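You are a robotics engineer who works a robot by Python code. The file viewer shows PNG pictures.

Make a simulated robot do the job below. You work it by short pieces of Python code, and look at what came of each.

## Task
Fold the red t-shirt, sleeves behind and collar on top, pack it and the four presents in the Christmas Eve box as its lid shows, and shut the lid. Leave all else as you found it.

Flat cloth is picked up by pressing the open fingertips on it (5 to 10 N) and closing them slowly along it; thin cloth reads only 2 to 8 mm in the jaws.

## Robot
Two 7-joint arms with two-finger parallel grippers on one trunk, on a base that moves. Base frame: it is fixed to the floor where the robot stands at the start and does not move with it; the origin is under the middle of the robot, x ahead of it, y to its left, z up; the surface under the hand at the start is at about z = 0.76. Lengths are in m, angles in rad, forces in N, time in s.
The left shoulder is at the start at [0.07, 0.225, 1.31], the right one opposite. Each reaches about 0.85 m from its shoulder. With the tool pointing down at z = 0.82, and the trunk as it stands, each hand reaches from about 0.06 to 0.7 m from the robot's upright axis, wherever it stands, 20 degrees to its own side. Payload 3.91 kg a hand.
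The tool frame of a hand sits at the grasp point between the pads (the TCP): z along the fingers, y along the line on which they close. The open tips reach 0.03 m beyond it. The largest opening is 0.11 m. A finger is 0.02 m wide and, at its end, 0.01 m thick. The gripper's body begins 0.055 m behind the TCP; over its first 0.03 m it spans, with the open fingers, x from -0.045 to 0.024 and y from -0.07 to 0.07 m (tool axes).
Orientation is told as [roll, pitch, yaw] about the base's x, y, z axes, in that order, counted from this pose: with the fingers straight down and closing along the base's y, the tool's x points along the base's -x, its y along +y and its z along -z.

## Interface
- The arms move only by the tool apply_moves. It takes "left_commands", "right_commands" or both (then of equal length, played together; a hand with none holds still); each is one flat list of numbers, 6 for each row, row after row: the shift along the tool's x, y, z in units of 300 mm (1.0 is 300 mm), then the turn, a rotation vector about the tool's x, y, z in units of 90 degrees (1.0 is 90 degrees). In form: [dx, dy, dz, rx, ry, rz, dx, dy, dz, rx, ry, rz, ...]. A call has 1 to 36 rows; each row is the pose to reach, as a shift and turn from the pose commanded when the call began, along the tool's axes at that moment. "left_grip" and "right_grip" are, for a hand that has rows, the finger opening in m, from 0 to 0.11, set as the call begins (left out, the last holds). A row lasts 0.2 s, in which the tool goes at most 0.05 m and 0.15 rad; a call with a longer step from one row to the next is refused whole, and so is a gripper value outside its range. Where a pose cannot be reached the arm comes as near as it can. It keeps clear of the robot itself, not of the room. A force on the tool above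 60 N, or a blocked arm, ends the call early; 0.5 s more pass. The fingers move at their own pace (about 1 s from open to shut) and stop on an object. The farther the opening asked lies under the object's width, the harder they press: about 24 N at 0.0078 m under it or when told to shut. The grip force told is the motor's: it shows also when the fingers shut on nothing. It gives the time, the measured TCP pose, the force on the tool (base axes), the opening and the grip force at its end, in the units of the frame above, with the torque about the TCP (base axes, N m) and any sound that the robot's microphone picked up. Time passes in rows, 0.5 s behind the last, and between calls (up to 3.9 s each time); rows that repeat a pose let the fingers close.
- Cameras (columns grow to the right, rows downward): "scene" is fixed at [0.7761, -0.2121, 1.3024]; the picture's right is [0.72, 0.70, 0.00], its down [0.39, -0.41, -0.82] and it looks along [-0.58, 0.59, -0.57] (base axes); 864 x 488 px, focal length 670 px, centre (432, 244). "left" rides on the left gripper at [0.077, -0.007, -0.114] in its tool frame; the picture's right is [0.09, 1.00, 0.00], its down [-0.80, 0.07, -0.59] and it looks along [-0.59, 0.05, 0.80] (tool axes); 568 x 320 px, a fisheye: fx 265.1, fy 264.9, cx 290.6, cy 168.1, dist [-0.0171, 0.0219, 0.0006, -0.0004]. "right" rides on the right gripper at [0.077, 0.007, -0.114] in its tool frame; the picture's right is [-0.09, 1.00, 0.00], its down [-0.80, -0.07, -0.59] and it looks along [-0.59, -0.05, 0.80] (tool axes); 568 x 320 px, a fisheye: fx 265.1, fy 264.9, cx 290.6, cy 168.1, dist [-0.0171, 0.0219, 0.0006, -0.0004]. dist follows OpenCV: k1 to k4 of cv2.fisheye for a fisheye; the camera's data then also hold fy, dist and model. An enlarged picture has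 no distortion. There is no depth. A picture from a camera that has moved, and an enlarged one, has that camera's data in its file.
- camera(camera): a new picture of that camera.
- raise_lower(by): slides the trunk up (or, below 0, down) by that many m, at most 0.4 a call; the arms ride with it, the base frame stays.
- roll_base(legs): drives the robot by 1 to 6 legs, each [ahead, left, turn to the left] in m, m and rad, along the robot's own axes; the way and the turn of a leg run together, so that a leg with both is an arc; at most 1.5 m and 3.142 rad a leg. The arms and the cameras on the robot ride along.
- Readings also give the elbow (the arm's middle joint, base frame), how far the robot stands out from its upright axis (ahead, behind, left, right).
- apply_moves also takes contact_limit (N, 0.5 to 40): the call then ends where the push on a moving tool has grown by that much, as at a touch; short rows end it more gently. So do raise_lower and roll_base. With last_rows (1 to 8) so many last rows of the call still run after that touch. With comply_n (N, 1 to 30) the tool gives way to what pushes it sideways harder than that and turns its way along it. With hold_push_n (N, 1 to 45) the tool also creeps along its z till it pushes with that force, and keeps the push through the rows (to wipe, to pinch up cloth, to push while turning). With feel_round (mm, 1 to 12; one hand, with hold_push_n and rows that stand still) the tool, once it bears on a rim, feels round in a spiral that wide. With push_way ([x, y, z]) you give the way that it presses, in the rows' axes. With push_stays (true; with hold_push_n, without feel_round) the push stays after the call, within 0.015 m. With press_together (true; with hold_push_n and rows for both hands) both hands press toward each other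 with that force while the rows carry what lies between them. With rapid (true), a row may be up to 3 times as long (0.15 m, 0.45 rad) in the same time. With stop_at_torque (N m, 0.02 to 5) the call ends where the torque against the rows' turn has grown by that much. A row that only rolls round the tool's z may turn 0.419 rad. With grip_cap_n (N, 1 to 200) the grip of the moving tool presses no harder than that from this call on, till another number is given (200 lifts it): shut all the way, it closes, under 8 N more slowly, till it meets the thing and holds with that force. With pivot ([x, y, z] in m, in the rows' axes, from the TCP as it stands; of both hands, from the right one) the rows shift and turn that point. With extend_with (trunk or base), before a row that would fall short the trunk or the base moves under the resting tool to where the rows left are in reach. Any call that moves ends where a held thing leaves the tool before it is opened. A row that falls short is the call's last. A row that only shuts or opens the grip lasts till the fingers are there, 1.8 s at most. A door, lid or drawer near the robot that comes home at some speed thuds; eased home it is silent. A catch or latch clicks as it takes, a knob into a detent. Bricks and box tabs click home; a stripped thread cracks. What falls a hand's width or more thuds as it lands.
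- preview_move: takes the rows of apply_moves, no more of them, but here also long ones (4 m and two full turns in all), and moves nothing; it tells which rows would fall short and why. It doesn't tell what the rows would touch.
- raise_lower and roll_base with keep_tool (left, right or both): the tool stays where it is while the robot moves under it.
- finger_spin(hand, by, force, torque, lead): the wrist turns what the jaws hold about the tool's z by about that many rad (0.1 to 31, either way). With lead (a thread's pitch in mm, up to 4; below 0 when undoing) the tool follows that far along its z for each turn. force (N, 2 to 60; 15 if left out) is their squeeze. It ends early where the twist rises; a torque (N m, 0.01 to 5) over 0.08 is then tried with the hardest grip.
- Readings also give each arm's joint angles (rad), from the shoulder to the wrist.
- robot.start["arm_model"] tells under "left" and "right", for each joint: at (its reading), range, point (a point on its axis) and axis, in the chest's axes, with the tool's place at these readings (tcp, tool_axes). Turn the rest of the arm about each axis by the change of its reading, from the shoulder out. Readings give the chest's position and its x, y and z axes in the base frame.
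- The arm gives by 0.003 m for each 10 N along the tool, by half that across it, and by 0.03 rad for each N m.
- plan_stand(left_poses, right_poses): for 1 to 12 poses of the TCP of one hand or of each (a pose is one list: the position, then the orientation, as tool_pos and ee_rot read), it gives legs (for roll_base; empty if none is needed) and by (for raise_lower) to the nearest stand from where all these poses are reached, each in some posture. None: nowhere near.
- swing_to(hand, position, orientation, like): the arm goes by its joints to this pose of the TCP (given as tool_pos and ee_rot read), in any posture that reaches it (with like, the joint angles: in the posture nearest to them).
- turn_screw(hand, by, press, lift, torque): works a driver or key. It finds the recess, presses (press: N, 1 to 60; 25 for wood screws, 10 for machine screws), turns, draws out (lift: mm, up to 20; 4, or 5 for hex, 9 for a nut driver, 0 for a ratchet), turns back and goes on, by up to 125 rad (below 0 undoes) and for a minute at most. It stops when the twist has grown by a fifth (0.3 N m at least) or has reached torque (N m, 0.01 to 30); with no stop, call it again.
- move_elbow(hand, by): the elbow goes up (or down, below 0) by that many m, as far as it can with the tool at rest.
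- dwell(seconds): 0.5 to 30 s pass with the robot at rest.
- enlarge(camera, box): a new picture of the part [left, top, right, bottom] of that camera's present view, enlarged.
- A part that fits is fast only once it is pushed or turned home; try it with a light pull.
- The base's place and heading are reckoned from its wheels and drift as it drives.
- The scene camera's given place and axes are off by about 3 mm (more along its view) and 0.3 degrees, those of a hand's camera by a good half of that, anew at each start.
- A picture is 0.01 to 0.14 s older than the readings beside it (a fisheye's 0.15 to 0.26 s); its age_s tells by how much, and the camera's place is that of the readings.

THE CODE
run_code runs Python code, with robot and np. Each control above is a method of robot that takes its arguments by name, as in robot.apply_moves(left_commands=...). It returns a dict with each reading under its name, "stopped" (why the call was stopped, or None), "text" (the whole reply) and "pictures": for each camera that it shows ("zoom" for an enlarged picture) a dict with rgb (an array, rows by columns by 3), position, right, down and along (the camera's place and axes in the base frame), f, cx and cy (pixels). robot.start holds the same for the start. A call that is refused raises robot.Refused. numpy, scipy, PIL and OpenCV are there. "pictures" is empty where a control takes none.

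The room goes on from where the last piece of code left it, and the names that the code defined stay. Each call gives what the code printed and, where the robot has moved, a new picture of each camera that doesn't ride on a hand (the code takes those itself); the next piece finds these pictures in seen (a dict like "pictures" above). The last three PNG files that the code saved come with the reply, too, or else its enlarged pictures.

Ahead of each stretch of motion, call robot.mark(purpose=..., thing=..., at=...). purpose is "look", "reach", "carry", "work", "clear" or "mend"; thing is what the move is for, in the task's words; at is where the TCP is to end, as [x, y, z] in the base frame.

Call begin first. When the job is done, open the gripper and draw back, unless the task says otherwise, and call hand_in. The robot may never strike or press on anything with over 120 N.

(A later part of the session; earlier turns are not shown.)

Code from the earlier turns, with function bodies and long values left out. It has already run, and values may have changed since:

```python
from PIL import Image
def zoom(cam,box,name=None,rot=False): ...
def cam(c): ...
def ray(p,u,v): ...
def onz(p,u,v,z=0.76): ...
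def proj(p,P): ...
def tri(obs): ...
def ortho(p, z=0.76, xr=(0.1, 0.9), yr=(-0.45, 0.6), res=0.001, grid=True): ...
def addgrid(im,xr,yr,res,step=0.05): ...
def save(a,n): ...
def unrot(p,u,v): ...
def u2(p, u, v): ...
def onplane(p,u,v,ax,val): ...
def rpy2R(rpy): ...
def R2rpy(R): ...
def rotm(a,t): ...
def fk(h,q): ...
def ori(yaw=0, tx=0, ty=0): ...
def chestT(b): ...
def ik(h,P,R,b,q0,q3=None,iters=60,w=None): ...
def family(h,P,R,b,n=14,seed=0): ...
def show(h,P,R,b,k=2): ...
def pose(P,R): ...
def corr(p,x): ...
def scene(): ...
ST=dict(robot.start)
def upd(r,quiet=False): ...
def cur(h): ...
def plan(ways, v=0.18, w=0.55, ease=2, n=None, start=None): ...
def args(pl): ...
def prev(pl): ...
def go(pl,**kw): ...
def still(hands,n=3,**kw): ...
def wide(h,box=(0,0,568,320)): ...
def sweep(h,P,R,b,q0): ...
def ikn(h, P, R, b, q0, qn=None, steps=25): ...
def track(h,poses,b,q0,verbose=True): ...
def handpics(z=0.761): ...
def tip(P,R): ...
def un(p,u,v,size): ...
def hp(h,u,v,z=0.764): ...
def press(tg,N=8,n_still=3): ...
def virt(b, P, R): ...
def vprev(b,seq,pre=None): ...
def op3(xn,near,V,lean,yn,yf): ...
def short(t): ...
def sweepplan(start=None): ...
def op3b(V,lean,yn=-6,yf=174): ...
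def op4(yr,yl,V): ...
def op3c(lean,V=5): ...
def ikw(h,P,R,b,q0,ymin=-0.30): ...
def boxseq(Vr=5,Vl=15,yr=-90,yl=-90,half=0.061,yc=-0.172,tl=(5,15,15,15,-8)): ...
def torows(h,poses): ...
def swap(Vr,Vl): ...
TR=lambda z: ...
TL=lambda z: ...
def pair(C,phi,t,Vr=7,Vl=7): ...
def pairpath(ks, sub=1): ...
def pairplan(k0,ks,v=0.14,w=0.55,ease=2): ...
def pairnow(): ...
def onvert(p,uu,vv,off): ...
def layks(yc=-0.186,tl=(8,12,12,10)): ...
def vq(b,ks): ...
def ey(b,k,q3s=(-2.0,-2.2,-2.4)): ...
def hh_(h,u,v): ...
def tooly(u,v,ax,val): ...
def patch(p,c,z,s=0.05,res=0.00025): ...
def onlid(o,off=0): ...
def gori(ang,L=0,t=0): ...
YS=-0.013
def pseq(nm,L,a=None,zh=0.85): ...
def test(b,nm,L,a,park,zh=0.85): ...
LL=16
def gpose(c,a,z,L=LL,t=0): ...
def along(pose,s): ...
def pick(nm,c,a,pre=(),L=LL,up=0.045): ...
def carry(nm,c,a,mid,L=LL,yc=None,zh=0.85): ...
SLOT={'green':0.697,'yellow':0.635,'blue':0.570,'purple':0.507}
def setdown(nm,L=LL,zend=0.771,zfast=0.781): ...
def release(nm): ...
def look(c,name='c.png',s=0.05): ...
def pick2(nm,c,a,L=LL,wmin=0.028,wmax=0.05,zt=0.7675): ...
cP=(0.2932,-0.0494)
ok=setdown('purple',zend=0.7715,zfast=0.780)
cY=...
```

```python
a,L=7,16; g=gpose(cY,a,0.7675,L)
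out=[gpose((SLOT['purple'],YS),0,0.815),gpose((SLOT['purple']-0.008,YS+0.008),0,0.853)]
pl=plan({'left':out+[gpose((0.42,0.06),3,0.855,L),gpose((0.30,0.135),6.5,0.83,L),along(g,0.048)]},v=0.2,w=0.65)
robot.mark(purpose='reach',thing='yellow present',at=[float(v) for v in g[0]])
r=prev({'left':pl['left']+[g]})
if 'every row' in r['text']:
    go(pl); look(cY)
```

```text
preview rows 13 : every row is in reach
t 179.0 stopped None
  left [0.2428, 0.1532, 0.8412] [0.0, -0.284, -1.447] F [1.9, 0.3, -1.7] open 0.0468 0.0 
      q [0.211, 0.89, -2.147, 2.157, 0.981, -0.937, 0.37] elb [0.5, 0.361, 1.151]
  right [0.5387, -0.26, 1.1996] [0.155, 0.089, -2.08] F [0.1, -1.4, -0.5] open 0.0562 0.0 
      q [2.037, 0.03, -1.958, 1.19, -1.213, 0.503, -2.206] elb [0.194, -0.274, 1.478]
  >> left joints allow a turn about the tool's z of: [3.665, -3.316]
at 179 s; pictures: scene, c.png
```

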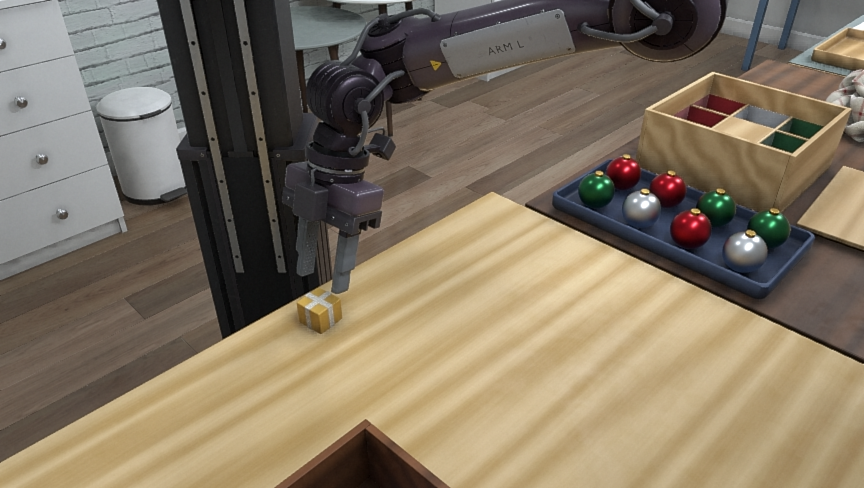

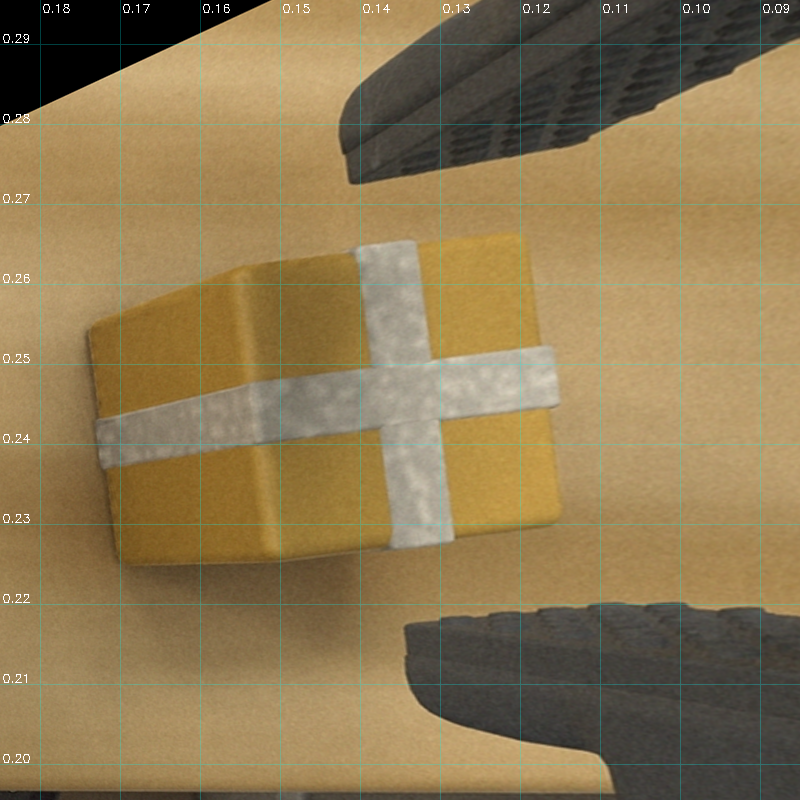

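```python
cY=(0.2462,0.1345); SLOT['yellow']=0.633
ok=pick2('yellow',cY,7); print(ok)
if ok:
    ok=carry('yellow',cY,7,[gpose((0.255,0.136),7,0.795),gpose((0.34,0.11),5,0.84),gpose((0.50,0.035),2,0.868)])
    H=handpics()
    Lw=wide('left',(120,0,450,200)); save(ortho(Lw,z=0.795,xr=(0.46,0.76),yr=(-0.08,0.06),res=0.0003),'c.png')
```

```text
preview rows 6 : every row is in reach
t 180.6 stopped None
  left [0.2463, 0.1393, 0.796] [0.0, -0.284, -1.447] F [-0.6, 1.0, -0.4] open 0.0576 0.0 
      q [0.208, 0.852, -2.044, 2.011, 0.731, -0.913, 0.581] elb [0.496, 0.353, 1.142]
  right [0.5384, -0.2599, 1.1999] [0.155, 0.089, -2.08] F [0.0, -1.3, -0.7] open 0.0562 0.0 
      q [2.037, 0.031, -1.958, 1.192, -1.213, 0.503, -2.204] elb [0.194, -0.274, 1.478]
  >> left joints allow a turn about the tool's z of: [4.014, -3.491]
t 182.8 stopped None
  left [0.2459, 0.1391, 0.7966] [0.002, -0.279, -1.449] F [-0.3, 1.2, 0.0] open 0.0378 7.1 
      q [0.208, 0.85, -2.039, 2.014, 0.728, -0.922, 0.579] elb [0.496, 0.353, 1.142]
  right [0.5383, -0.2599, 1.1999] [0.155, 0.091, -2.08] F [0.1, -1.4, -0.7] open 0.0562 0.1 
      q [2.037, 0.031, -1.958, 1.19, -1.213, 0.503, -2.204] elb [0.194, -0.274, 1.478]
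  >> left joints allow a turn about the tool's z of: [4.014, -3.491]
True
preview rows 16 : every row is in reach
t 186.5 stopped None
  left [0.6334, -0.0082, 0.8664] [0.0, -0.279, -1.571] F [1.1, 0.2, -1.2] open 0.0378 7.1 
      q [0.888, 1.087, -1.456, 1.642, -0.806, -0.236, 1.171] elb [0.588, 0.319, 1.253]
  right [0.5385, -0.26, 1.2002] [0.155, 0.091, -2.08] F [0.3, -1.8, -1.7] open 0.0562 0.1 
      q [2.04, 0.038, -1.953, 1.203, -1.213, 0.497, -2.201] elb [0.192, -0.276, 1.479]
  >> left joints allow a turn about the tool's z of: [4.538, -1.92]
at 186 s; pictures: scene, a.png, b.png, c.png
```

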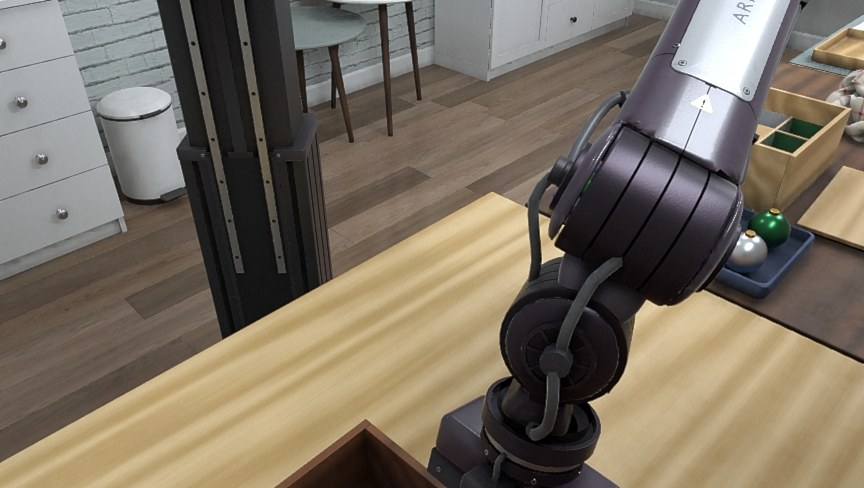

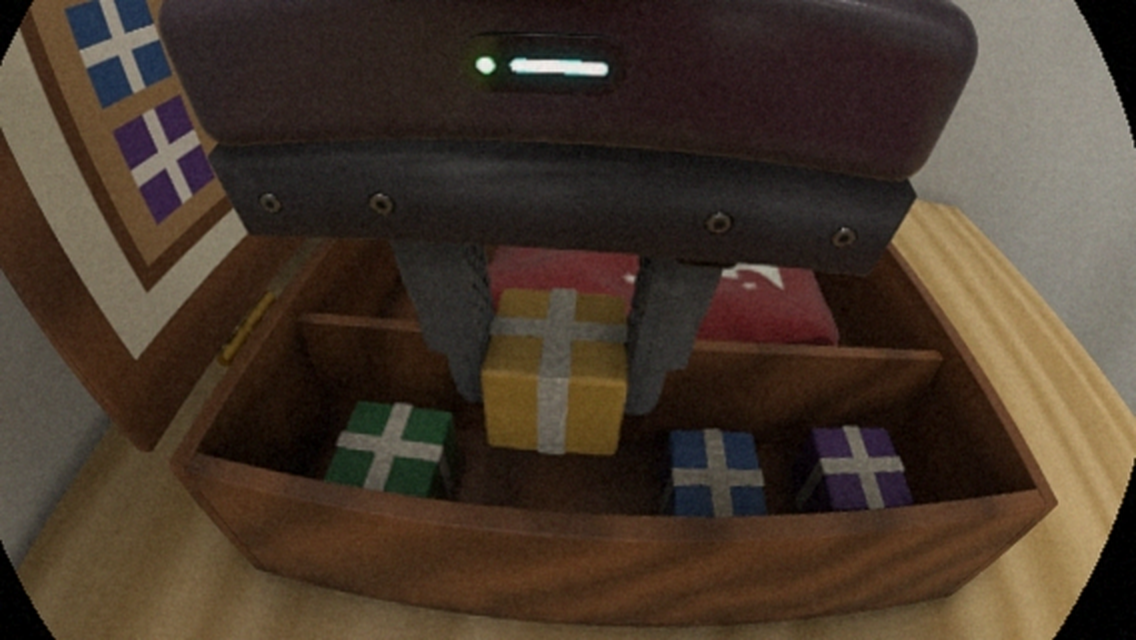

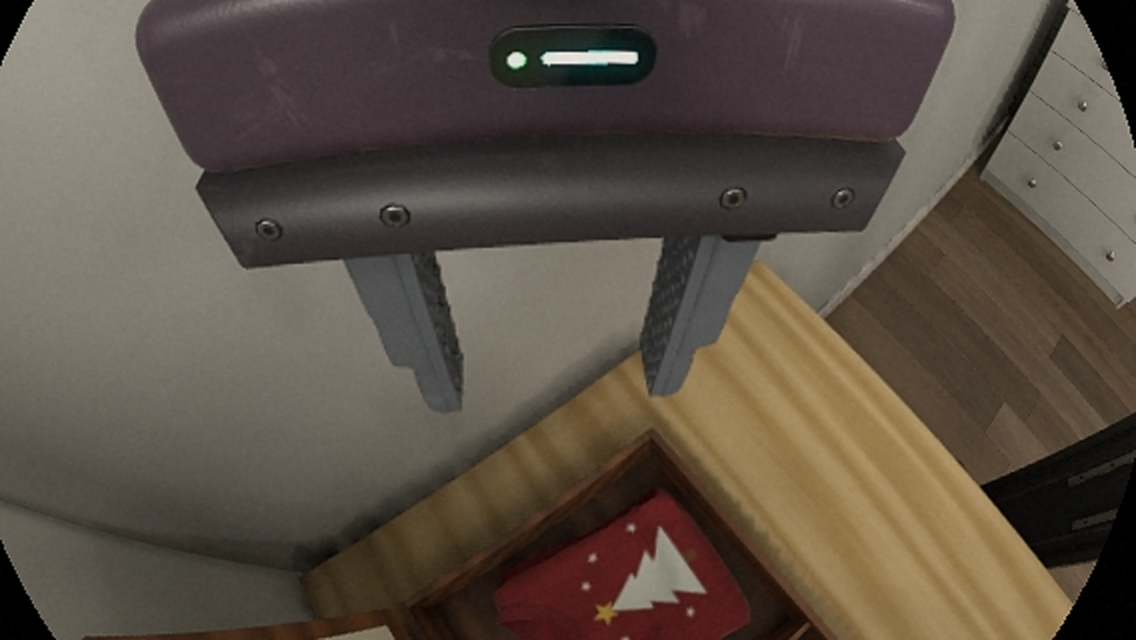

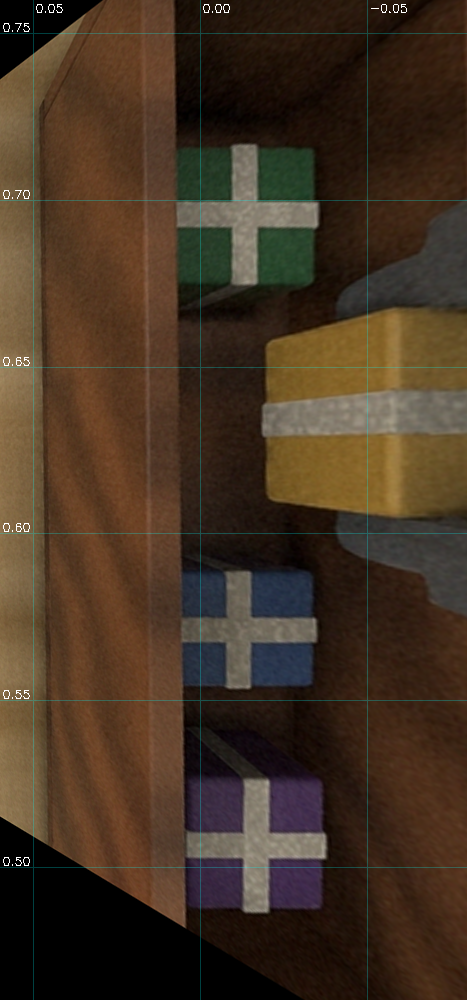

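```python
Hz=zoom('left',[400,40,568,320]); Image.fromarray(Hz['rgb']).rotate(180).resize((1100,1100),Image.LANCZOS).save('a.png')
SLOT['yellow']=0.6325
ok=setdown('yellow',zend=0.7715,zfast=0.780)
if ok:
    robot.mark(purpose='clear',thing='yellow present',at=[SLOT['yellow'],YS,0.88])
    still(['left'],n=1,left_grip=0.045)
Hz2=zoom('left',[400,40,568,320]); Image.fromarray(Hz2['rgb']).rotate(180).resize((1100,1100),Image.LANCZOS).save('b.png')
```

```text
t 187.7 stopped None
  left [0.6323, -0.0083, 0.8082] [0.002, -0.277, -1.571] F [0.4, -0.6, -0.6] open 0.0378 7.2 
      q [0.805, 0.984, -1.485, 1.477, -0.684, -0.222, 1.084] elb [0.582, 0.3, 1.2249]
  right [0.5386, -0.2598, 1.2] [0.155, 0.089, -2.08] F [0.2, -1.7, -1.6] open 0.0562 0.1 
      q [2.04, 0.037, -1.955, 1.203, -1.213, 0.497, -2.201] elb [0.192, -0.275, 1.479]
  >> left joints allow a turn about the tool's z of: [4.538, -3.84]
t 188.7 stopped None
  left [0.6326, -0.0088, 0.802] [-0.005, -0.284, -1.569] F [0.5, 2.9, 0.2] open 0.0378 6.8 
      q [0.794, 0.972, -1.487, 1.45, -0.668, -0.206, 1.073] elb [0.581, 0.298, 1.221]
  right [0.5384, -0.2599, 1.2001] [0.155, 0.091, -2.08] F [0.1, -1.7, -1.8] open 0.0562 0.2 
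      q [2.04, 0.037, -1.955, 1.203, -1.213, 0.499, -2.201] elb [0.193, -0.275, 1.479]
  >> left joints allow a turn about the tool's z of: [4.538, -3.84]
tip z [ 0.6325 -0.0172  0.7732]
t 189.3 stopped None
  left [0.6333, -0.0081, 0.8006] [-0.007, -0.285, -1.567] F [0.9, 1.8, 0.7] open 0.0446 0.1 
      q [0.794, 0.972, -1.487, 1.445, -0.668, -0.202, 1.07] elb [0.581, 0.298, 1.221]
  right [0.539, -0.26, 1.1997] [0.155, 0.089, -2.08] F [0.1, -1.8, -1.5] open 0.0562 0.0 
      q [2.039, 0.037, -1.955, 1.201, -1.213, 0.499, -2.201] elb [0.193, -0.275, 1.479]
  >> left joints allow a turn about the tool's z of: [4.538, -3.84]
at 189 s; pictures: scene, a.png, b.png
```

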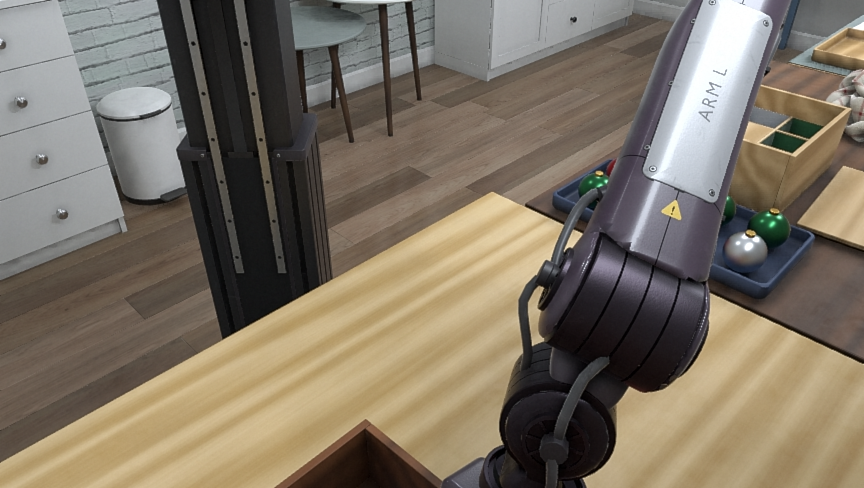

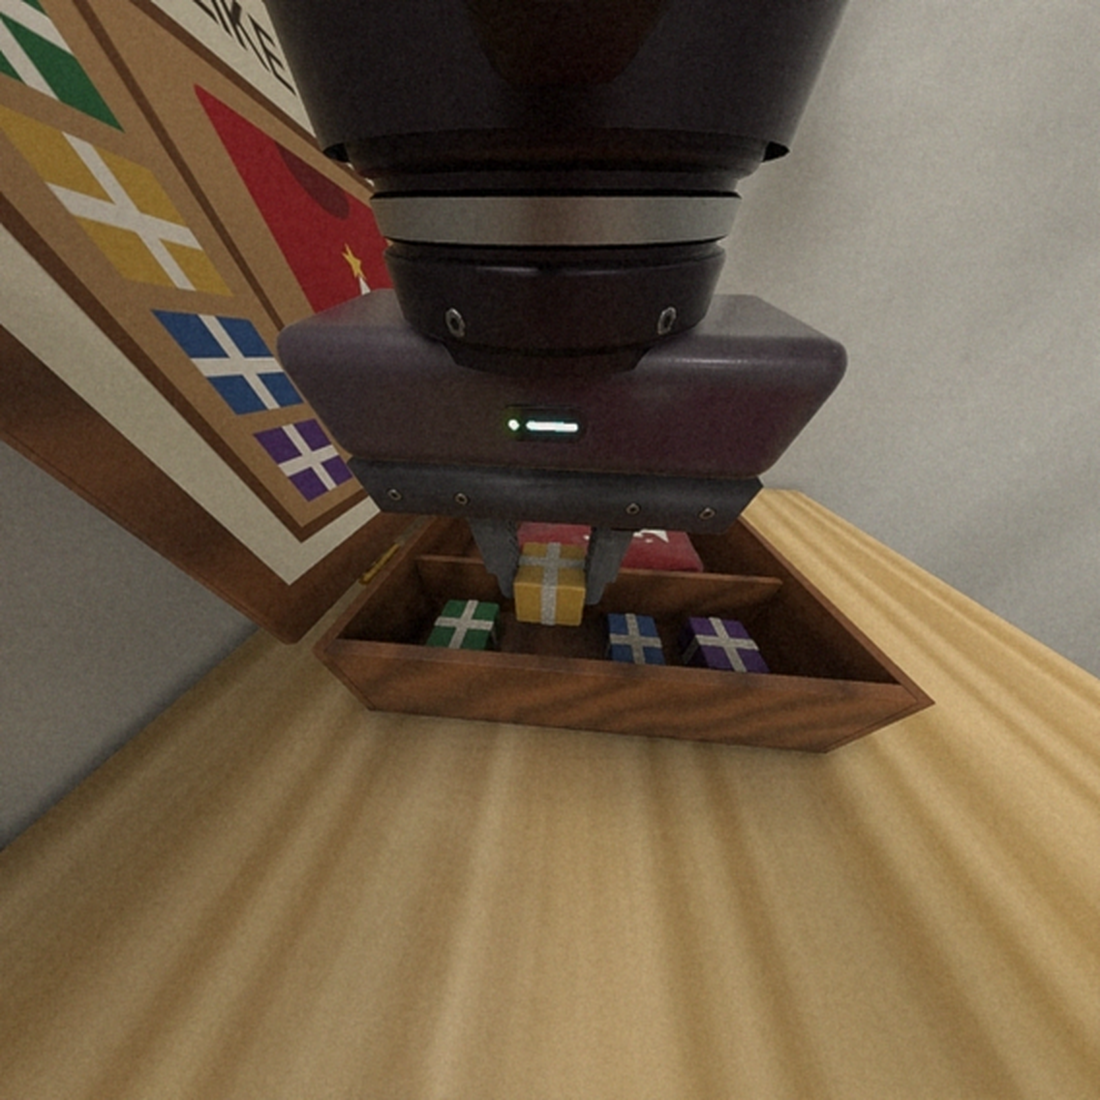

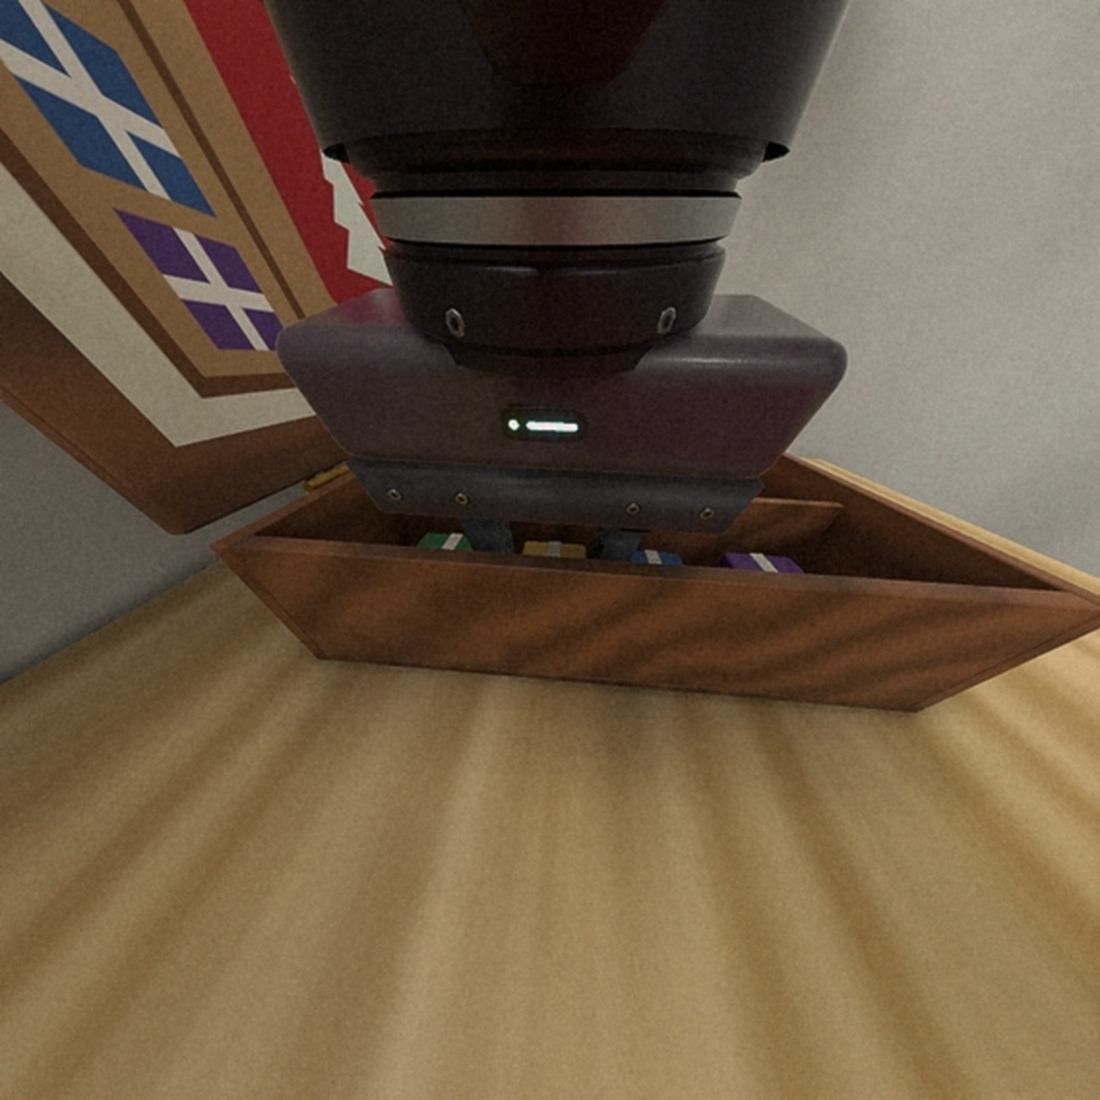

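```python
import inspect
print(cur('left'),cur('right'))
print({k:(v if k!='pictures' else None) for k,v in ST.items() if k!='text'})
p=scene(); save(p['rgb'],'s.png')
```

```text
(array([ 0.6333, -0.0081,  0.8006]), array([[-0.00364318,  0.99997577, -0.00593256],
       [ 0.95965474,  0.00182815, -0.28117511],
       [-0.28115745, -0.00671758, -0.95963814]])) (array([ 0.539 , -0.26  ,  1.1997]), array([[ 0.4855527 ,  0.85597637,  0.17760357],
       [ 0.86967722, -0.4936188 ,  0.00141837],
       [ 0.08888255,  0.15376908, -0.98410109]]))
{'stopped': None, 'time': 189.3, 'left_tool_pos': [0.6333, -0.0081, 0.8006], 'left_ee_rot': [-0.007, -0.285, -1.567], 'left_force': [0.9, 1.8, 0.7], 'left_torque': [-0.38, -0.07, -0.19], 'left_opening': 0.0446, 'left_grip_force': 0.1, 'left_joint angles': [0.794, 0.972, -1.487, 1.445, -0.668, -0.202, 1.07], 'left_elbow': [0.581, 0.298, 1.221], 'right_tool_pos': [0.539, -0.26, 1.1997], 'right_ee_rot': [0.155, 0.089, -2.08], 'right_force': [0.1, -1.8, -1.5], 'right_torque': [0.09, -0.04, -0.15], 'right_opening': 0.0562, 'right_grip_force': 0.0, 'right_joint angles': [2.039, 0.037, -1.955, 1.201, -1.213, 0.499, -2.201], 'right_elbow': [0.193, -0.275, 1.479], 'trunk travel left (down, up)': [-0.845, 0.095], 'robot x, y, heading': [0.1066, 0.1182, -0.797], 'stands out': [0.63, 0.26, 0.53, 0.29], 'chest position': [0.1151, 0.1183, 1.3498], 'chest axes': [[0.6994, -0.7147, -0.0045], [0.7147, 0.6994, -0.0018], [0.0044, -0.0019, 1.0]], 'pictures': None, 'arm_model': {'left': {'at': [-0.07453, 1.80624, -0.3742, 1.9251, -1.07041, 0.06981, 1.90712], 'range': [[-1.15192, 2.96706], [-0.40143, 2.56563], [-2.56563, 2.56563], [0.03491, 2.51327], [-1.46608, 1.46608], [-2.00713, 2.00713], [-3.00197, 3.00197]], 'point': [[0.0666, 0.1521, 0.0007], [0.0666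, 0.2221, 0.0009], [0.0681, 0.3096, 0.022], [0.0897, 0.5154, 0.0629], [0.336, 0.4612, -0.0715], [0.338, 0.4663, -0.1463], [0.3382, 0.4665, -0.2013]], 'axis': [[0.0, -1.0, -0.0022], [0.9974, 0.0002, -0.0719], [-0.0168, -0.9719, -0.2348], [-0.4297, 0.219, -0.876], [-0.329, -0.9414, -0.0741], [-0.944, 0.33, -0.0022], [-0.0035, -0.0033, 1.0]], 'slides': [False, False, False, False, False, False, False], 'tcp': [0.3386, 0.467, -0.3363], 'tool_axes': [[-1.0, 0.0, -0.0035], [0.0, 1.0, 0.0033], [0.0035, 0.0033, -1.0]]}, 'right': {'at': [0.06824, -0.01728, -0.65188, 1.93889, 0.06528, -2.00591, 0.59132], 'range': [[-1.15192, 2.96706], [-0.40143, 2.56563], [-2.56563, 2.56563], [0.03491, 2.51327], [-1.46608, 1.46608], [-2.00713, 2.00713], [-3.00197, 3.00197]], 'point': [[0.0666, -0.1579, 0.0], [0.0666, -0.2279, -0.0001], [0.073, -0.2261, -0.0899], [0.1037, -0.2099, -0.298], [0.3141, -0.0459, -0.1957], [0.3705, -0.008, -0.164], [0.3706, -0.0079, -0.219]], 'axis': [[0.0, -1.0, -0.0022], [-0.9975, 0.0002, -0.0707], [0.0707, 0.0195, -0.9973], [0.6061, -0.7949, 0.0274], [0.351, 0.2364, -0.906], [0.5583, -0.8297, -0.0002], [0.0015, 0.0012, -1.0]], 'slides': [False, False, False, False, False, False, False], 'tcp': [0.3708, -0.0078, -0.354], 'tool_axes': [[-1.0, -0.001, -0.0015], [-0.001, 1.0, 0.0012], [0.0015, 0.0012, -1.0]]}}, 'pics': {}, "left joints allow a turn about the tool's z of": [4.538, -3.84], "right joints allow a turn about the tool's z of": [5.236, -1.396], 'left_mean force': [0.18, 2.09, 0.66], 'right_mean force': [0.21, -1.64, -1.7], 'stopped in row 3 (left hand)': "the force on the tool changed by as much as was asked; the commanded pose now lies on the row's line, as far along as the tool got"}
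at 189 s; pictures: s.png
```

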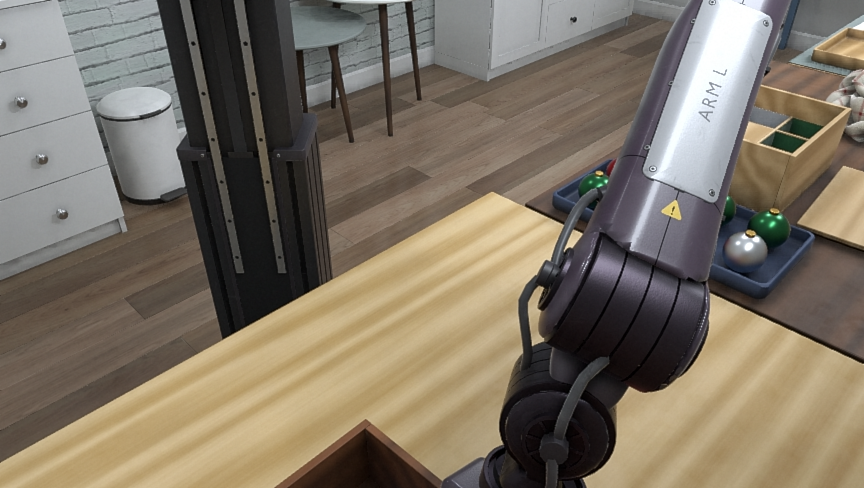

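```python
H=handpics()
HG=np.array([0.756,0.831])
def tabpt(th,r=0.320,off=0.004,y=-0.135):
    a=np.radians(th); u=np.array([-np.cos(a),np.sin(a)]); n=np.array([np.sin(a),np.cos(a)])
    p=HG+r*u+off*n; return np.array([p[0],y,p[1]])
print(tabpt(102.6),tabpt(0))
```

```text
[ 0.8297095  -0.135       1.14242079] [ 0.436 -0.135  0.835]
at 189 s; pictures: a.png, b.png
```

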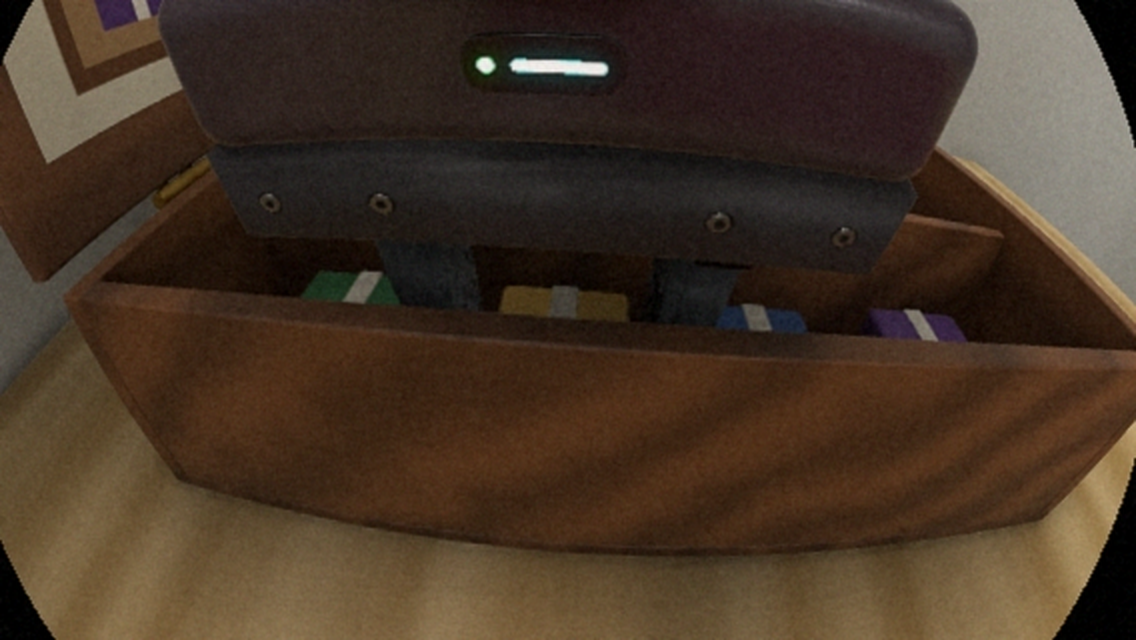

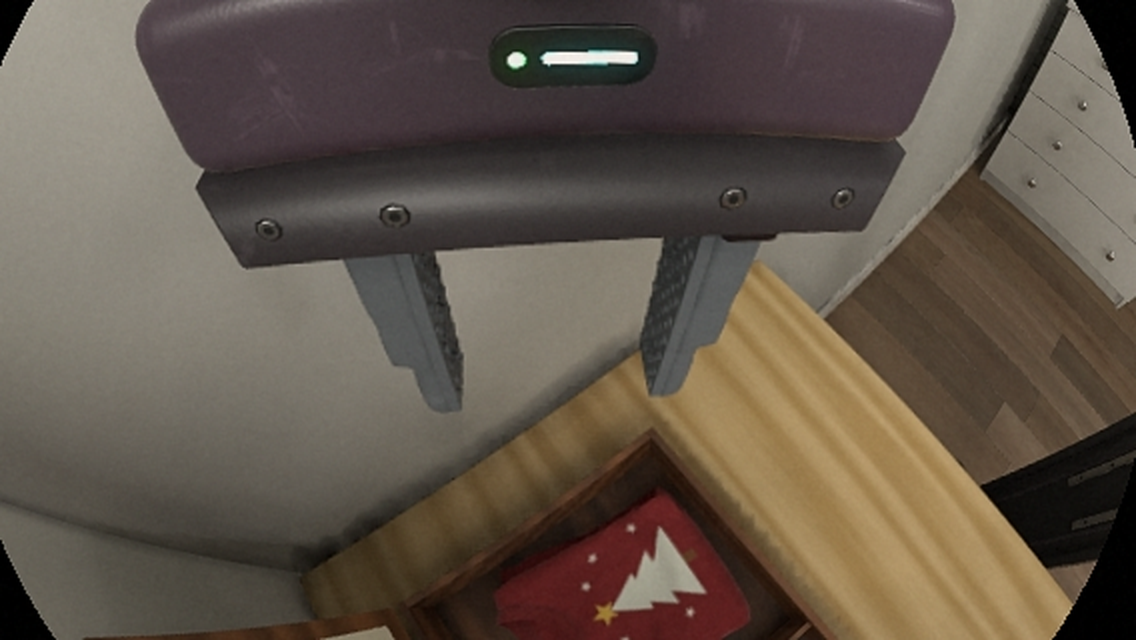

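```python
B=(0.1066,0.1182,-45.67,0.04)
def lidpose(th,tx,r=0.316,past=0.008,y=-0.135):
    R=ori(0,tx,0); P=tabpt(th,r,y=y); return (P-(0.03-past)*R[:,2],R)
qL=np.array(ST['left_joint angles']); qR=np.array(ST['right_joint angles'])
for t0,t1 in[(0,0),(5,15),(10,25)]:
    q=qL.copy(); print('tilt',t0,t1)
    seq=[gpose((0.6325,YS),0,0.855),(np.array([0.66,-0.04,1.05]),ori(-50,5,-8)),(np.array([0.74,-0.11,1.22]),ori(-10,t0,0))]+[lidpose(th,t0+(t1-t0)*(102-th)/102) for th in(102,85,65,45,25,10,0)]
    for P,R in seq:
        q,e,m,pts=ikn('left',P,R,B,q)
        print(P.round(3),q.round(2),'err %.4f'%e,'marg %.2f j%d'%(m.min(),m.argmin()+1),'elb',pts[3].round(2),'wr',pts[5].round(2))
print('right')
for P,R in[(np.array([0.30,-0.27,1.15]),cur('right')[1]),(np.array([0.25,-0.27,1.10]),ori(-120,0,0)),(np.array([0.25,-0.25,1.05]),ori(-120,-10,0))]:
    q,e,m,pts=ikn('right',P,R,B,qR); print(P,q.round(2),'err %.4f'%e,'marg %.2f j%d'%(m.min(),m.argmin()+1),'elb',pts[3].round(2),'wr',pts[5].round(2))
```

```text
tilt 0 0
[ 0.632 -0.008  0.884] [ 0.9   1.1  -1.42  1.65 -0.85 -0.22  1.18] err 0.0000 marg 0.61 j5 elb [0.59 0.32 1.26] wr [0.63 0.04 1.07]
[ 0.66 -0.04  1.05] [ 1.9   0.96 -2.14  1.79 -1.1   0.03  2.3 ] err 0.0000 marg 0.36 j5 elb [0.61 0.27 1.4 ] wr [ 0.64 -0.01  1.24]
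[ 0.74 -0.11  1.22] [ 2.13  0.41 -2.37  1.02 -1.4   0.72  2.65] err 0.0000 marg 0.07 j5 elb [0.56 0.13 1.49] wr [ 0.74 -0.11  1.41]
[ 0.826 -0.135  1.161] [ 1.8   0.13 -2.93  0.4  -0.96  1.28  2.92] err 0.0003 marg -0.36 j3 elb [0.55 0.04 1.4 ] wr [ 0.83 -0.13  1.35]
[ 0.732 -0.135  1.168] [ 1.98  0.4  -2.23  0.97 -1.39  0.59  2.87] err 0.0000 marg 0.08 j5 elb [0.57 0.11 1.45] wr [ 0.73 -0.14  1.36]
[ 0.626 -0.135  1.141] [ 2.    0.53 -2.08  1.47 -1.33  0.4   3.26] err 0.0001 marg -0.26 j7 elb [0.59 0.15 1.45] wr [ 0.63 -0.14  1.33]
[ 0.535 -0.135  1.079] [ 1.78  0.55 -1.88  1.7  -1.35  0.16  3.51] err 0.0001 marg -0.51 j7 elb [0.6  0.14 1.4 ] wr [ 0.54 -0.14  1.27]
[ 0.471 -0.135  0.99 ] [ 1.42  0.48 -1.69  1.7  -1.39 -0.16  3.58] err 0.0001 marg -0.58 j7 elb [0.59 0.12 1.31] wr [ 0.47 -0.14  1.18]
[ 0.445 -0.135  0.912] [ 1.03  0.42 -1.44  1.54 -1.45 -0.48  3.43] err 0.0001 marg -0.43 j7 elb [0.56 0.13 1.21] wr [ 0.45 -0.13  1.1 ]
[ 0.44  -0.135  0.857] [ 0.65  0.31 -1.02  1.36 -1.49 -0.87  3.13] err 0.0001 marg -0.12 j7 elb [0.5  0.15 1.13] wr [ 0.44 -0.13  1.05]
tilt 5 15
[ 0.632 -0.008  0.884] [ 0.9   1.1  -1.42  1.65 -0.85 -0.22  1.18] err 0.0000 marg 0.61 j5 elb [0.59 0.32 1.26] wr [0.63 0.04 1.07]
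[ 0.66 -0.04  1.05] [ 1.9   0.96 -2.14  1.79 -1.1   0.03  2.3 ] err 0.0000 marg 0.36 j5 elb [0.61 0.27 1.4 ] wr [ 0.64 -0.01  1.24]
[ 0.74 -0.11  1.22] [ 2.15  0.46 -2.31  1.12 -1.38  0.58  2.73] err 0.0000 marg 0.08 j5 elb [0.57 0.14 1.49] wr [ 0.72 -0.11  1.41]
[ 0.824 -0.135  1.161] [ 1.82  0.16 -2.71  0.45 -1.18  1.01  2.75] err 0.0003 marg -0.14 j3 elb [0.55 0.05 1.41] wr [ 0.81 -0.13  1.35]
[ 0.73  -0.135  1.168] [ 2.01  0.45 -2.18  1.12 -1.36  0.41  2.97] err 0.0000 marg 0.03 j7 elb [0.58 0.13 1.46] wr [ 0.71 -0.14  1.36]
[ 0.623 -0.135  1.141] [ 2.02  0.53 -2.07  1.57 -1.34  0.24  3.36] err 0.0001 marg -0.36 j7 elb [0.58 0.15 1.46] wr [ 0.59 -0.14  1.33]
[ 0.531 -0.135  1.079] [ 1.83  0.47 -1.93  1.78 -1.37  0.02  3.65] err 0.0001 marg -0.65 j7 elb [0.59 0.12 1.42] wr [ 0.5  -0.14  1.27]
[ 0.467 -0.135  0.99 ] [ 1.48  0.36 -1.81  1.75 -1.45 -0.3   3.78] err 0.0001 marg -0.78 j7 elb [0.58 0.08 1.32] wr [ 0.43 -0.14  1.18]
[ 0.44  -0.135  0.911] [ 1.08  0.3  -1.58  1.56 -1.53 -0.67  3.67] err 0.0002 marg -0.66 j7 elb [0.55 0.09 1.21] wr [ 0.39 -0.13  1.1 ]
[ 0.434 -0.135  0.856] [ 0.47  0.18 -0.86  1.38 -1.57 -1.37  3.14] err 0.0005 marg -0.14 j7 elb [0.44 0.15 1.09] wr [ 0.39 -0.13  1.04]
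tilt 10 25
[ 0.632 -0.008  0.884] [ 0.9   1.1  -1.42  1.65 -0.85 -0.22  1.18] err 0.0000 marg 0.61 j5 elb [0.59 0.32 1.26] wr [0.63 0.04 1.07]
[ 0.66 -0.04  1.05] [ 1.9   0.96 -2.14  1.79 -1.1   0.03  2.3 ] err 0.0000 marg 0.36 j5 elb [0.61 0.27 1.4 ] wr [ 0.64 -0.01  1.24]
[ 0.74 -0.11  1.22] [ 2.17  0.49 -2.27  1.21 -1.37  0.45  2.8 ] err 0.0000 marg 0.09 j5 elb [0.57 0.15 1.49] wr [ 0.71 -0.11  1.41]
[ 0.822 -0.135  1.161] [ 1.82  0.25 -2.32  0.5  -1.35  0.57  2.63] err 0.0001 marg 0.11 j5 elb [0.56 0.06 1.41] wr [ 0.79 -0.13  1.35]
[ 0.728 -0.135  1.168] [ 2.02  0.49 -2.15  1.23 -1.35  0.27  3.05] err 0.0000 marg -0.05 j7 elb [0.58 0.14 1.46] wr [ 0.69 -0.14  1.35]
[ 0.62  -0.135  1.14 ] [ 2.03  0.5  -2.08  1.64 -1.36  0.13  3.44] err 0.0001 marg -0.44 j7 elb [0.58 0.14 1.46] wr [ 0.57 -0.14  1.32]
[ 0.528 -0.135  1.078] [ 1.85  0.39 -1.98  1.82 -1.41 -0.07  3.76] err 0.0001 marg -0.76 j7 elb [0.58 0.1  1.42] wr [ 0.47 -0.14  1.26]
[ 0.463 -0.135  0.989] [ 1.52  0.24 -1.9   1.75 -1.51 -0.37  3.93] err 0.0002 marg -0.93 j7 elb [0.56 0.05 1.33] wr [ 0.39 -0.14  1.17]
[ 0.437 -0.135  0.91 ] [ 1.15  0.18 -1.74  1.54 -1.59 -0.73  3.86] err 0.0002 marg -0.86 j7 elb [0.53 0.06 1.23] wr [ 0.36 -0.14  1.08]
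[ 0.431 -0.135  0.855] [ 0.31  0.27 -0.97  1.57 -0.63 -1.61  2.35] err 0.0000 marg 0.27 j2 elb [0.43 0.2  1.08] wr [ 0.35 -0.14  1.03]
right
[ 0.3  -0.27  1.15] [ 2.26  0.74 -2.15  2.18 -1.07  0.26 -2.02] err 0.0000 marg 0.33 j4 elb [-0.01 -0.35  1.49] wr [ 0.27 -0.27  1.34]
[ 0.25 -0.27  1.1 ] [ 2.17  0.73 -2.21  2.2  -1.15  0.23 -2.03] err 0.0000 marg 0.31 j4 elb [-0.   -0.36  1.47] wr [ 0.25 -0.27  1.29]
[ 0.25 -0.25  1.05] [ 2.03  0.51 -2.25  2.09 -1.14  0.26 -1.96] err 0.0000 marg 0.32 j3 elb [ 0.07 -0.35  1.46] wr [ 0.28 -0.25  1.24]
at 189 s; pictures: none, as the robot has not moved
```

```python
def lidpose(th,tx,r=0.316,past=0.008,y=-0.135,yaw=-180):
    R=ori(yaw,tx,0); P=tabpt(th,r,y=y); return (P-(0.03-past)*R[:,2],R)
for tl in[[30,28,22,15,10,5,5],[35,35,30,20,10,0,0],[25,25,20,15,10,10,10]]:
    q=qL.copy(); print('tilt',tl)
    seq=[gpose((0.6325,YS),0,0.855),(np.array([0.66,-0.04,1.05]),ori(-130,15,-8)),(np.array([0.74,-0.11,1.21]),ori(-170,tl[0],0))]+[lidpose(th,t) for th,t in zip((102,85,65,45,25,10,0),tl)]
    for P,R in seq:
        q,e,m,pts=ikn('left',P,R,B,q)
        print(P.round(3),q.round(2),'err %.4f'%e,'marg %.2f j%d'%(m.min(),m.argmin()+1),'elb',pts[3].round(2),'wr',pts[5].round(2),'cam',(P+R@[0.077,0,-0.114]).round(3))
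print('right')
c,Rc=chestT(B)
for P,R in[(np.array([0.28,-0.27,1.15]),cur('right')[1]),(np.array([0.26,-0.27,1.12]),ori(-120,0,0)),(np.array([0.24,-0.26,1.10]),ori(-120,-10,0)),(np.array([0.26,-0.27,1.02]),ori(-120,-5,0))]:
    q,e,m,pts=ikw('right',P,R,B,qR,ymin=-0.27); print(P,q.round(2),'err %.4f'%e,'marg %.2f j%d'%(m.min(),m.argmin()+1),'elb',pts[3].round(2),'wr',pts[5].round(2))
    for s in(0.25,0.5,0.75):
        p,Rq,pp,_=fk('right',qR+s*(q-qR)); print('    ',(Rc@p+c).round(3),'elb',(Rc@pp[3]+c).round(3),'wr',(Rc@pp[5]+c).round(3))
```

```text
tilt [30, 28, 22, 15, 10, 5, 5]
[ 0.632 -0.008  0.884] [ 0.9   1.1  -1.42  1.65 -0.85 -0.22  1.18] err 0.0000 marg 0.61 j5 elb [0.59 0.32 1.26] wr [0.63 0.04 1.07] cam [0.632 0.097 0.972]
[ 0.66 -0.04  1.05] [ 1.9   0.95 -2.15  1.89 -1.12 -0.19  1.01] err 0.0001 marg 0.35 j5 elb [0.61 0.26 1.4 ] wr [ 0.61 -0.01  1.23] cam [0.678 0.036 1.164]
[ 0.74 -0.11  1.21] [ 2.23  0.52 -2.31  1.51 -1.29  0.06  0.27] err 0.0000 marg 0.18 j5 elb [0.57 0.17 1.5 ] wr [ 0.64 -0.11  1.37] cam [ 0.749 -0.097  1.347]
[ 0.815 -0.135  1.158] [ 1.96  0.46 -2.22  1.11 -1.22 -0.   -0.15] err 0.0000 marg 0.25 j5 elb [0.58 0.13 1.44] wr [ 0.72 -0.13  1.32] cam [ 0.824 -0.135  1.296]
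[ 0.722 -0.135  1.166] [ 2.11  0.45 -2.28  1.47 -1.25  0.05  0.15] err 0.0000 marg 0.21 j5 elb [0.57 0.14 1.48] wr [ 0.63 -0.13  1.33] cam [ 0.737 -0.135  1.302]
[ 0.618 -0.135  1.139] [ 2.17  0.39 -2.27  1.73 -1.22  0.13  0.44] err 0.0000 marg 0.24 j5 elb [0.55 0.13 1.5 ] wr [ 0.55 -0.13  1.32] cam [ 0.647 -0.135  1.274]
[ 0.53  -0.135  1.079] [ 2.04  0.33 -2.21  1.84 -1.17  0.1   0.65] err 0.0000 marg 0.30 j5 elb [0.56 0.1  1.47] wr [ 0.48 -0.13  1.26] cam [ 0.575 -0.135  1.209]
[ 0.467 -0.135  0.99 ] [ 1.77  0.27 -2.14  1.8  -1.14 -0.06  0.72] err 0.0000 marg 0.27 j2 elb [0.56 0.07 1.4 ] wr [ 0.43 -0.13  1.18] cam [ 0.524 -0.135  1.115]
[ 0.444 -0.135  0.912] [ 1.49  0.28 -2.07  1.65 -1.1  -0.19  0.59] err 0.0000 marg 0.28 j2 elb [0.57 0.07 1.32] wr [ 0.43 -0.13  1.1 ] cam [ 0.51  -0.135  1.032]
[ 0.438 -0.135  0.857] [ 1.27  0.28 -1.97  1.49 -1.1  -0.33  0.45] err 0.0000 marg 0.28 j2 elb [0.56 0.07 1.26] wr [ 0.42 -0.13  1.05] cam [ 0.505 -0.135  0.977]
tilt [35, 35, 30, 20, 10, 0, 0]
[ 0.632 -0.008  0.884] [ 0.9   1.1  -1.42  1.65 -0.85 -0.22  1.18] err 0.0000 marg 0.61 j5 elb [0.59 0.32 1.26] wr [0.63 0.04 1.07] cam [0.632 0.097 0.972]
[ 0.66 -0.04  1.05] [ 1.9   0.95 -2.15  1.89 -1.12 -0.19  1.01] err 0.0001 marg 0.35 j5 elb [0.61 0.26 1.4 ] wr [ 0.61 -0.01  1.23] cam [0.678 0.036 1.164]
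[ 0.74 -0.11  1.21] [ 2.23  0.51 -2.31  1.56 -1.3  -0.03  0.32] err 0.0000 marg 0.17 j5 elb [0.56 0.16 1.51] wr [ 0.63 -0.11  1.37] cam [ 0.737 -0.097  1.347]
[ 0.813 -0.135  1.157] [ 1.96  0.48 -2.22  1.19 -1.21 -0.12 -0.09] err 0.0000 marg 0.25 j5 elb [0.58 0.13 1.44] wr [ 0.7  -0.13  1.31] cam [ 0.811 -0.135  1.295]
[ 0.72  -0.135  1.164] [ 2.11  0.43 -2.28  1.54 -1.27 -0.09  0.23] err 0.0000 marg 0.19 j5 elb [0.57 0.13 1.48] wr [ 0.61 -0.13  1.32] cam [ 0.718 -0.135  1.302]
[ 0.615 -0.135  1.138] [ 2.16  0.33 -2.28  1.78 -1.27  0.01  0.54] err 0.0000 marg 0.20 j5 elb [0.55 0.11 1.5 ] wr [ 0.52 -0.13  1.3 ] cam [ 0.625 -0.135  1.275]
[ 0.528 -0.135  1.078] [ 2.04  0.27 -2.21  1.86 -1.2   0.04  0.72] err 0.0000 marg 0.26 j5 elb [0.55 0.08 1.47] wr [ 0.46 -0.13  1.26] cam [ 0.561 -0.135  1.211]
[ 0.467 -0.135  0.99 ] [ 1.77  0.27 -2.14  1.8  -1.14 -0.06  0.72] err 0.0000 marg 0.27 j2 elb [0.56 0.07 1.4 ] wr [ 0.43 -0.13  1.18] cam [ 0.524 -0.135  1.115]
[ 0.445 -0.135  0.912] [ 1.48  0.33 -2.05  1.63 -1.07 -0.12  0.52] err 0.0000 marg 0.33 j2 elb [0.57 0.08 1.32] wr [ 0.45 -0.13  1.1 ] cam [ 0.522 -0.135  1.026]
[ 0.44  -0.135  0.857] [ 1.27  0.32 -1.95  1.48 -1.07 -0.24  0.38] err 0.0000 marg 0.32 j2 elb [0.56 0.09 1.26] wr [ 0.44 -0.13  1.05] cam [ 0.517 -0.135  0.971]
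tilt [25, 25, 20, 15, 10, 10, 10]
[ 0.632 -0.008  0.884] [ 0.9   1.1  -1.42  1.65 -0.85 -0.22  1.18] err 0.0000 marg 0.61 j5 elb [0.59 0.32 1.26] wr [0.63 0.04 1.07] cam [0.632 0.097 0.972]
[ 0.66 -0.04  1.05] [ 1.9   0.95 -2.15  1.89 -1.12 -0.19  1.01] err 0.0001 marg 0.35 j5 elb [0.61 0.26 1.4 ] wr [ 0.61 -0.01  1.23] cam [0.678 0.036 1.164]
[ 0.74 -0.11  1.21] [ 2.22  0.52 -2.31  1.46 -1.29  0.16  0.21] err 0.0000 marg 0.18 j5 elb [0.57 0.17 1.5 ] wr [ 0.66 -0.11  1.38] cam [ 0.761 -0.097  1.345]
[ 0.816 -0.135  1.159] [ 1.95  0.44 -2.23  1.02 -1.23  0.12 -0.21] err 0.0000 marg 0.24 j5 elb [0.58 0.12 1.44] wr [ 0.74 -0.13  1.33] cam [ 0.838 -0.135  1.295]
[ 0.723 -0.135  1.166] [ 2.11  0.46 -2.28  1.44 -1.25  0.1   0.12] err 0.0000 marg 0.22 j5 elb [0.57 0.14 1.48] wr [ 0.64 -0.13  1.34] cam [ 0.745 -0.135  1.302]
[ 0.619 -0.135  1.14 ] [ 2.16  0.4  -2.27  1.71 -1.22  0.16  0.42] err 0.0000 marg 0.25 j5 elb [0.56 0.13 1.5 ] wr [ 0.55 -0.13  1.32] cam [ 0.652 -0.135  1.273]
[ 0.53  -0.135  1.079] [ 2.04  0.33 -2.21  1.84 -1.17  0.11  0.65] err 0.0000 marg 0.30 j5 elb [0.56 0.1  1.47] wr [ 0.48 -0.13  1.26] cam [ 0.575 -0.135  1.209]
[ 0.467 -0.135  0.99 ] [ 1.77  0.27 -2.14  1.8  -1.14 -0.06  0.72] err 0.0000 marg 0.27 j2 elb [0.56 0.07 1.4 ] wr [ 0.43 -0.13  1.18] cam [ 0.524 -0.135  1.115]
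[ 0.442 -0.135  0.911] [ 1.49  0.22 -2.09  1.65 -1.14 -0.25  0.67] err 0.0000 marg 0.22 j2 elb [0.56 0.05 1.32] wr [ 0.41 -0.13  1.1 ] cam [ 0.498 -0.135  1.037]
[ 0.436 -0.135  0.857] [ 1.27  0.23 -2.    1.49 -1.15 -0.4   0.52] err 0.0000 marg 0.23 j2 elb [0.55 0.06 1.26] wr [ 0.4  -0.13  1.04] cam [ 0.492 -0.135  0.982]
right
[ 0.28 -0.27  1.15] [ 2.68  0.47 -2.66  2.28 -0.56  0.38 -1.88] err 0.0000 marg -0.09 j3 elb [-0.   -0.27  1.58] wr [ 0.25 -0.27  1.34]
     [ 0.487 -0.289  1.202] elb [ 0.147 -0.282  1.518] wr [ 0.449 -0.269  1.387]
     [ 0.426 -0.308  1.19 ] elb [ 0.1   -0.284  1.549] wr [ 0.39  -0.281  1.375]
     [ 0.354 -0.305  1.171] elb [ 0.049 -0.281  1.572] wr [ 0.32  -0.284  1.357]
[ 0.26 -0.27  1.12] [ 2.58  0.37 -2.65  2.23 -0.61  0.44 -1.86] err 0.0000 marg -0.08 j3 elb [ 0.04 -0.27  1.58] wr [ 0.26 -0.27  1.31]
     [ 0.485 -0.28   1.189] elb [ 0.156 -0.28   1.512] wr [ 0.455 -0.262  1.376]
     [ 0.422 -0.295  1.167] elb [ 0.12  -0.281  1.54 ] wr [ 0.401 -0.271  1.355]
     [ 0.344 -0.295  1.143] elb [ 0.08  -0.279  1.563] wr [ 0.334 -0.277  1.331]
[ 0.24 -0.26  1.1 ] [ 2.49  0.28 -2.61  2.19 -0.7   0.52 -1.84] err 0.0000 marg -0.05 j3 elb [ 0.07 -0.27  1.57] wr [ 0.27 -0.26  1.29]
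     [ 0.482 -0.268  1.179] elb [ 0.164 -0.278  1.506] wr [ 0.459 -0.254  1.367]
     [ 0.416 -0.278  1.149] elb [ 0.136 -0.279  1.531] wr [ 0.409 -0.258  1.338]
     [ 0.333 -0.278  1.121] elb [ 0.106 -0.277  1.552] wr [ 0.346 -0.263  1.31 ]
[ 0.26 -0.27  1.02] [ 2.3   0.12 -2.78  2.09 -0.42  0.31 -1.79] err 0.0000 marg -0.21 j3 elb [ 0.14 -0.27  1.54] wr [ 0.28 -0.27  1.21]
     [ 0.496 -0.268  1.151] elb [ 0.177 -0.275  1.494] wr [ 0.468 -0.252  1.338]
     [ 0.437 -0.279  1.096] elb [ 0.165 -0.276  1.508] wr [ 0.422 -0.257  1.284]
     [ 0.356 -0.282  1.05 ] elb [ 0.151 -0.275  1.522] wr [ 0.356 -0.266  1.239]
at 189 s; pictures: none, as the robot has not moved
```

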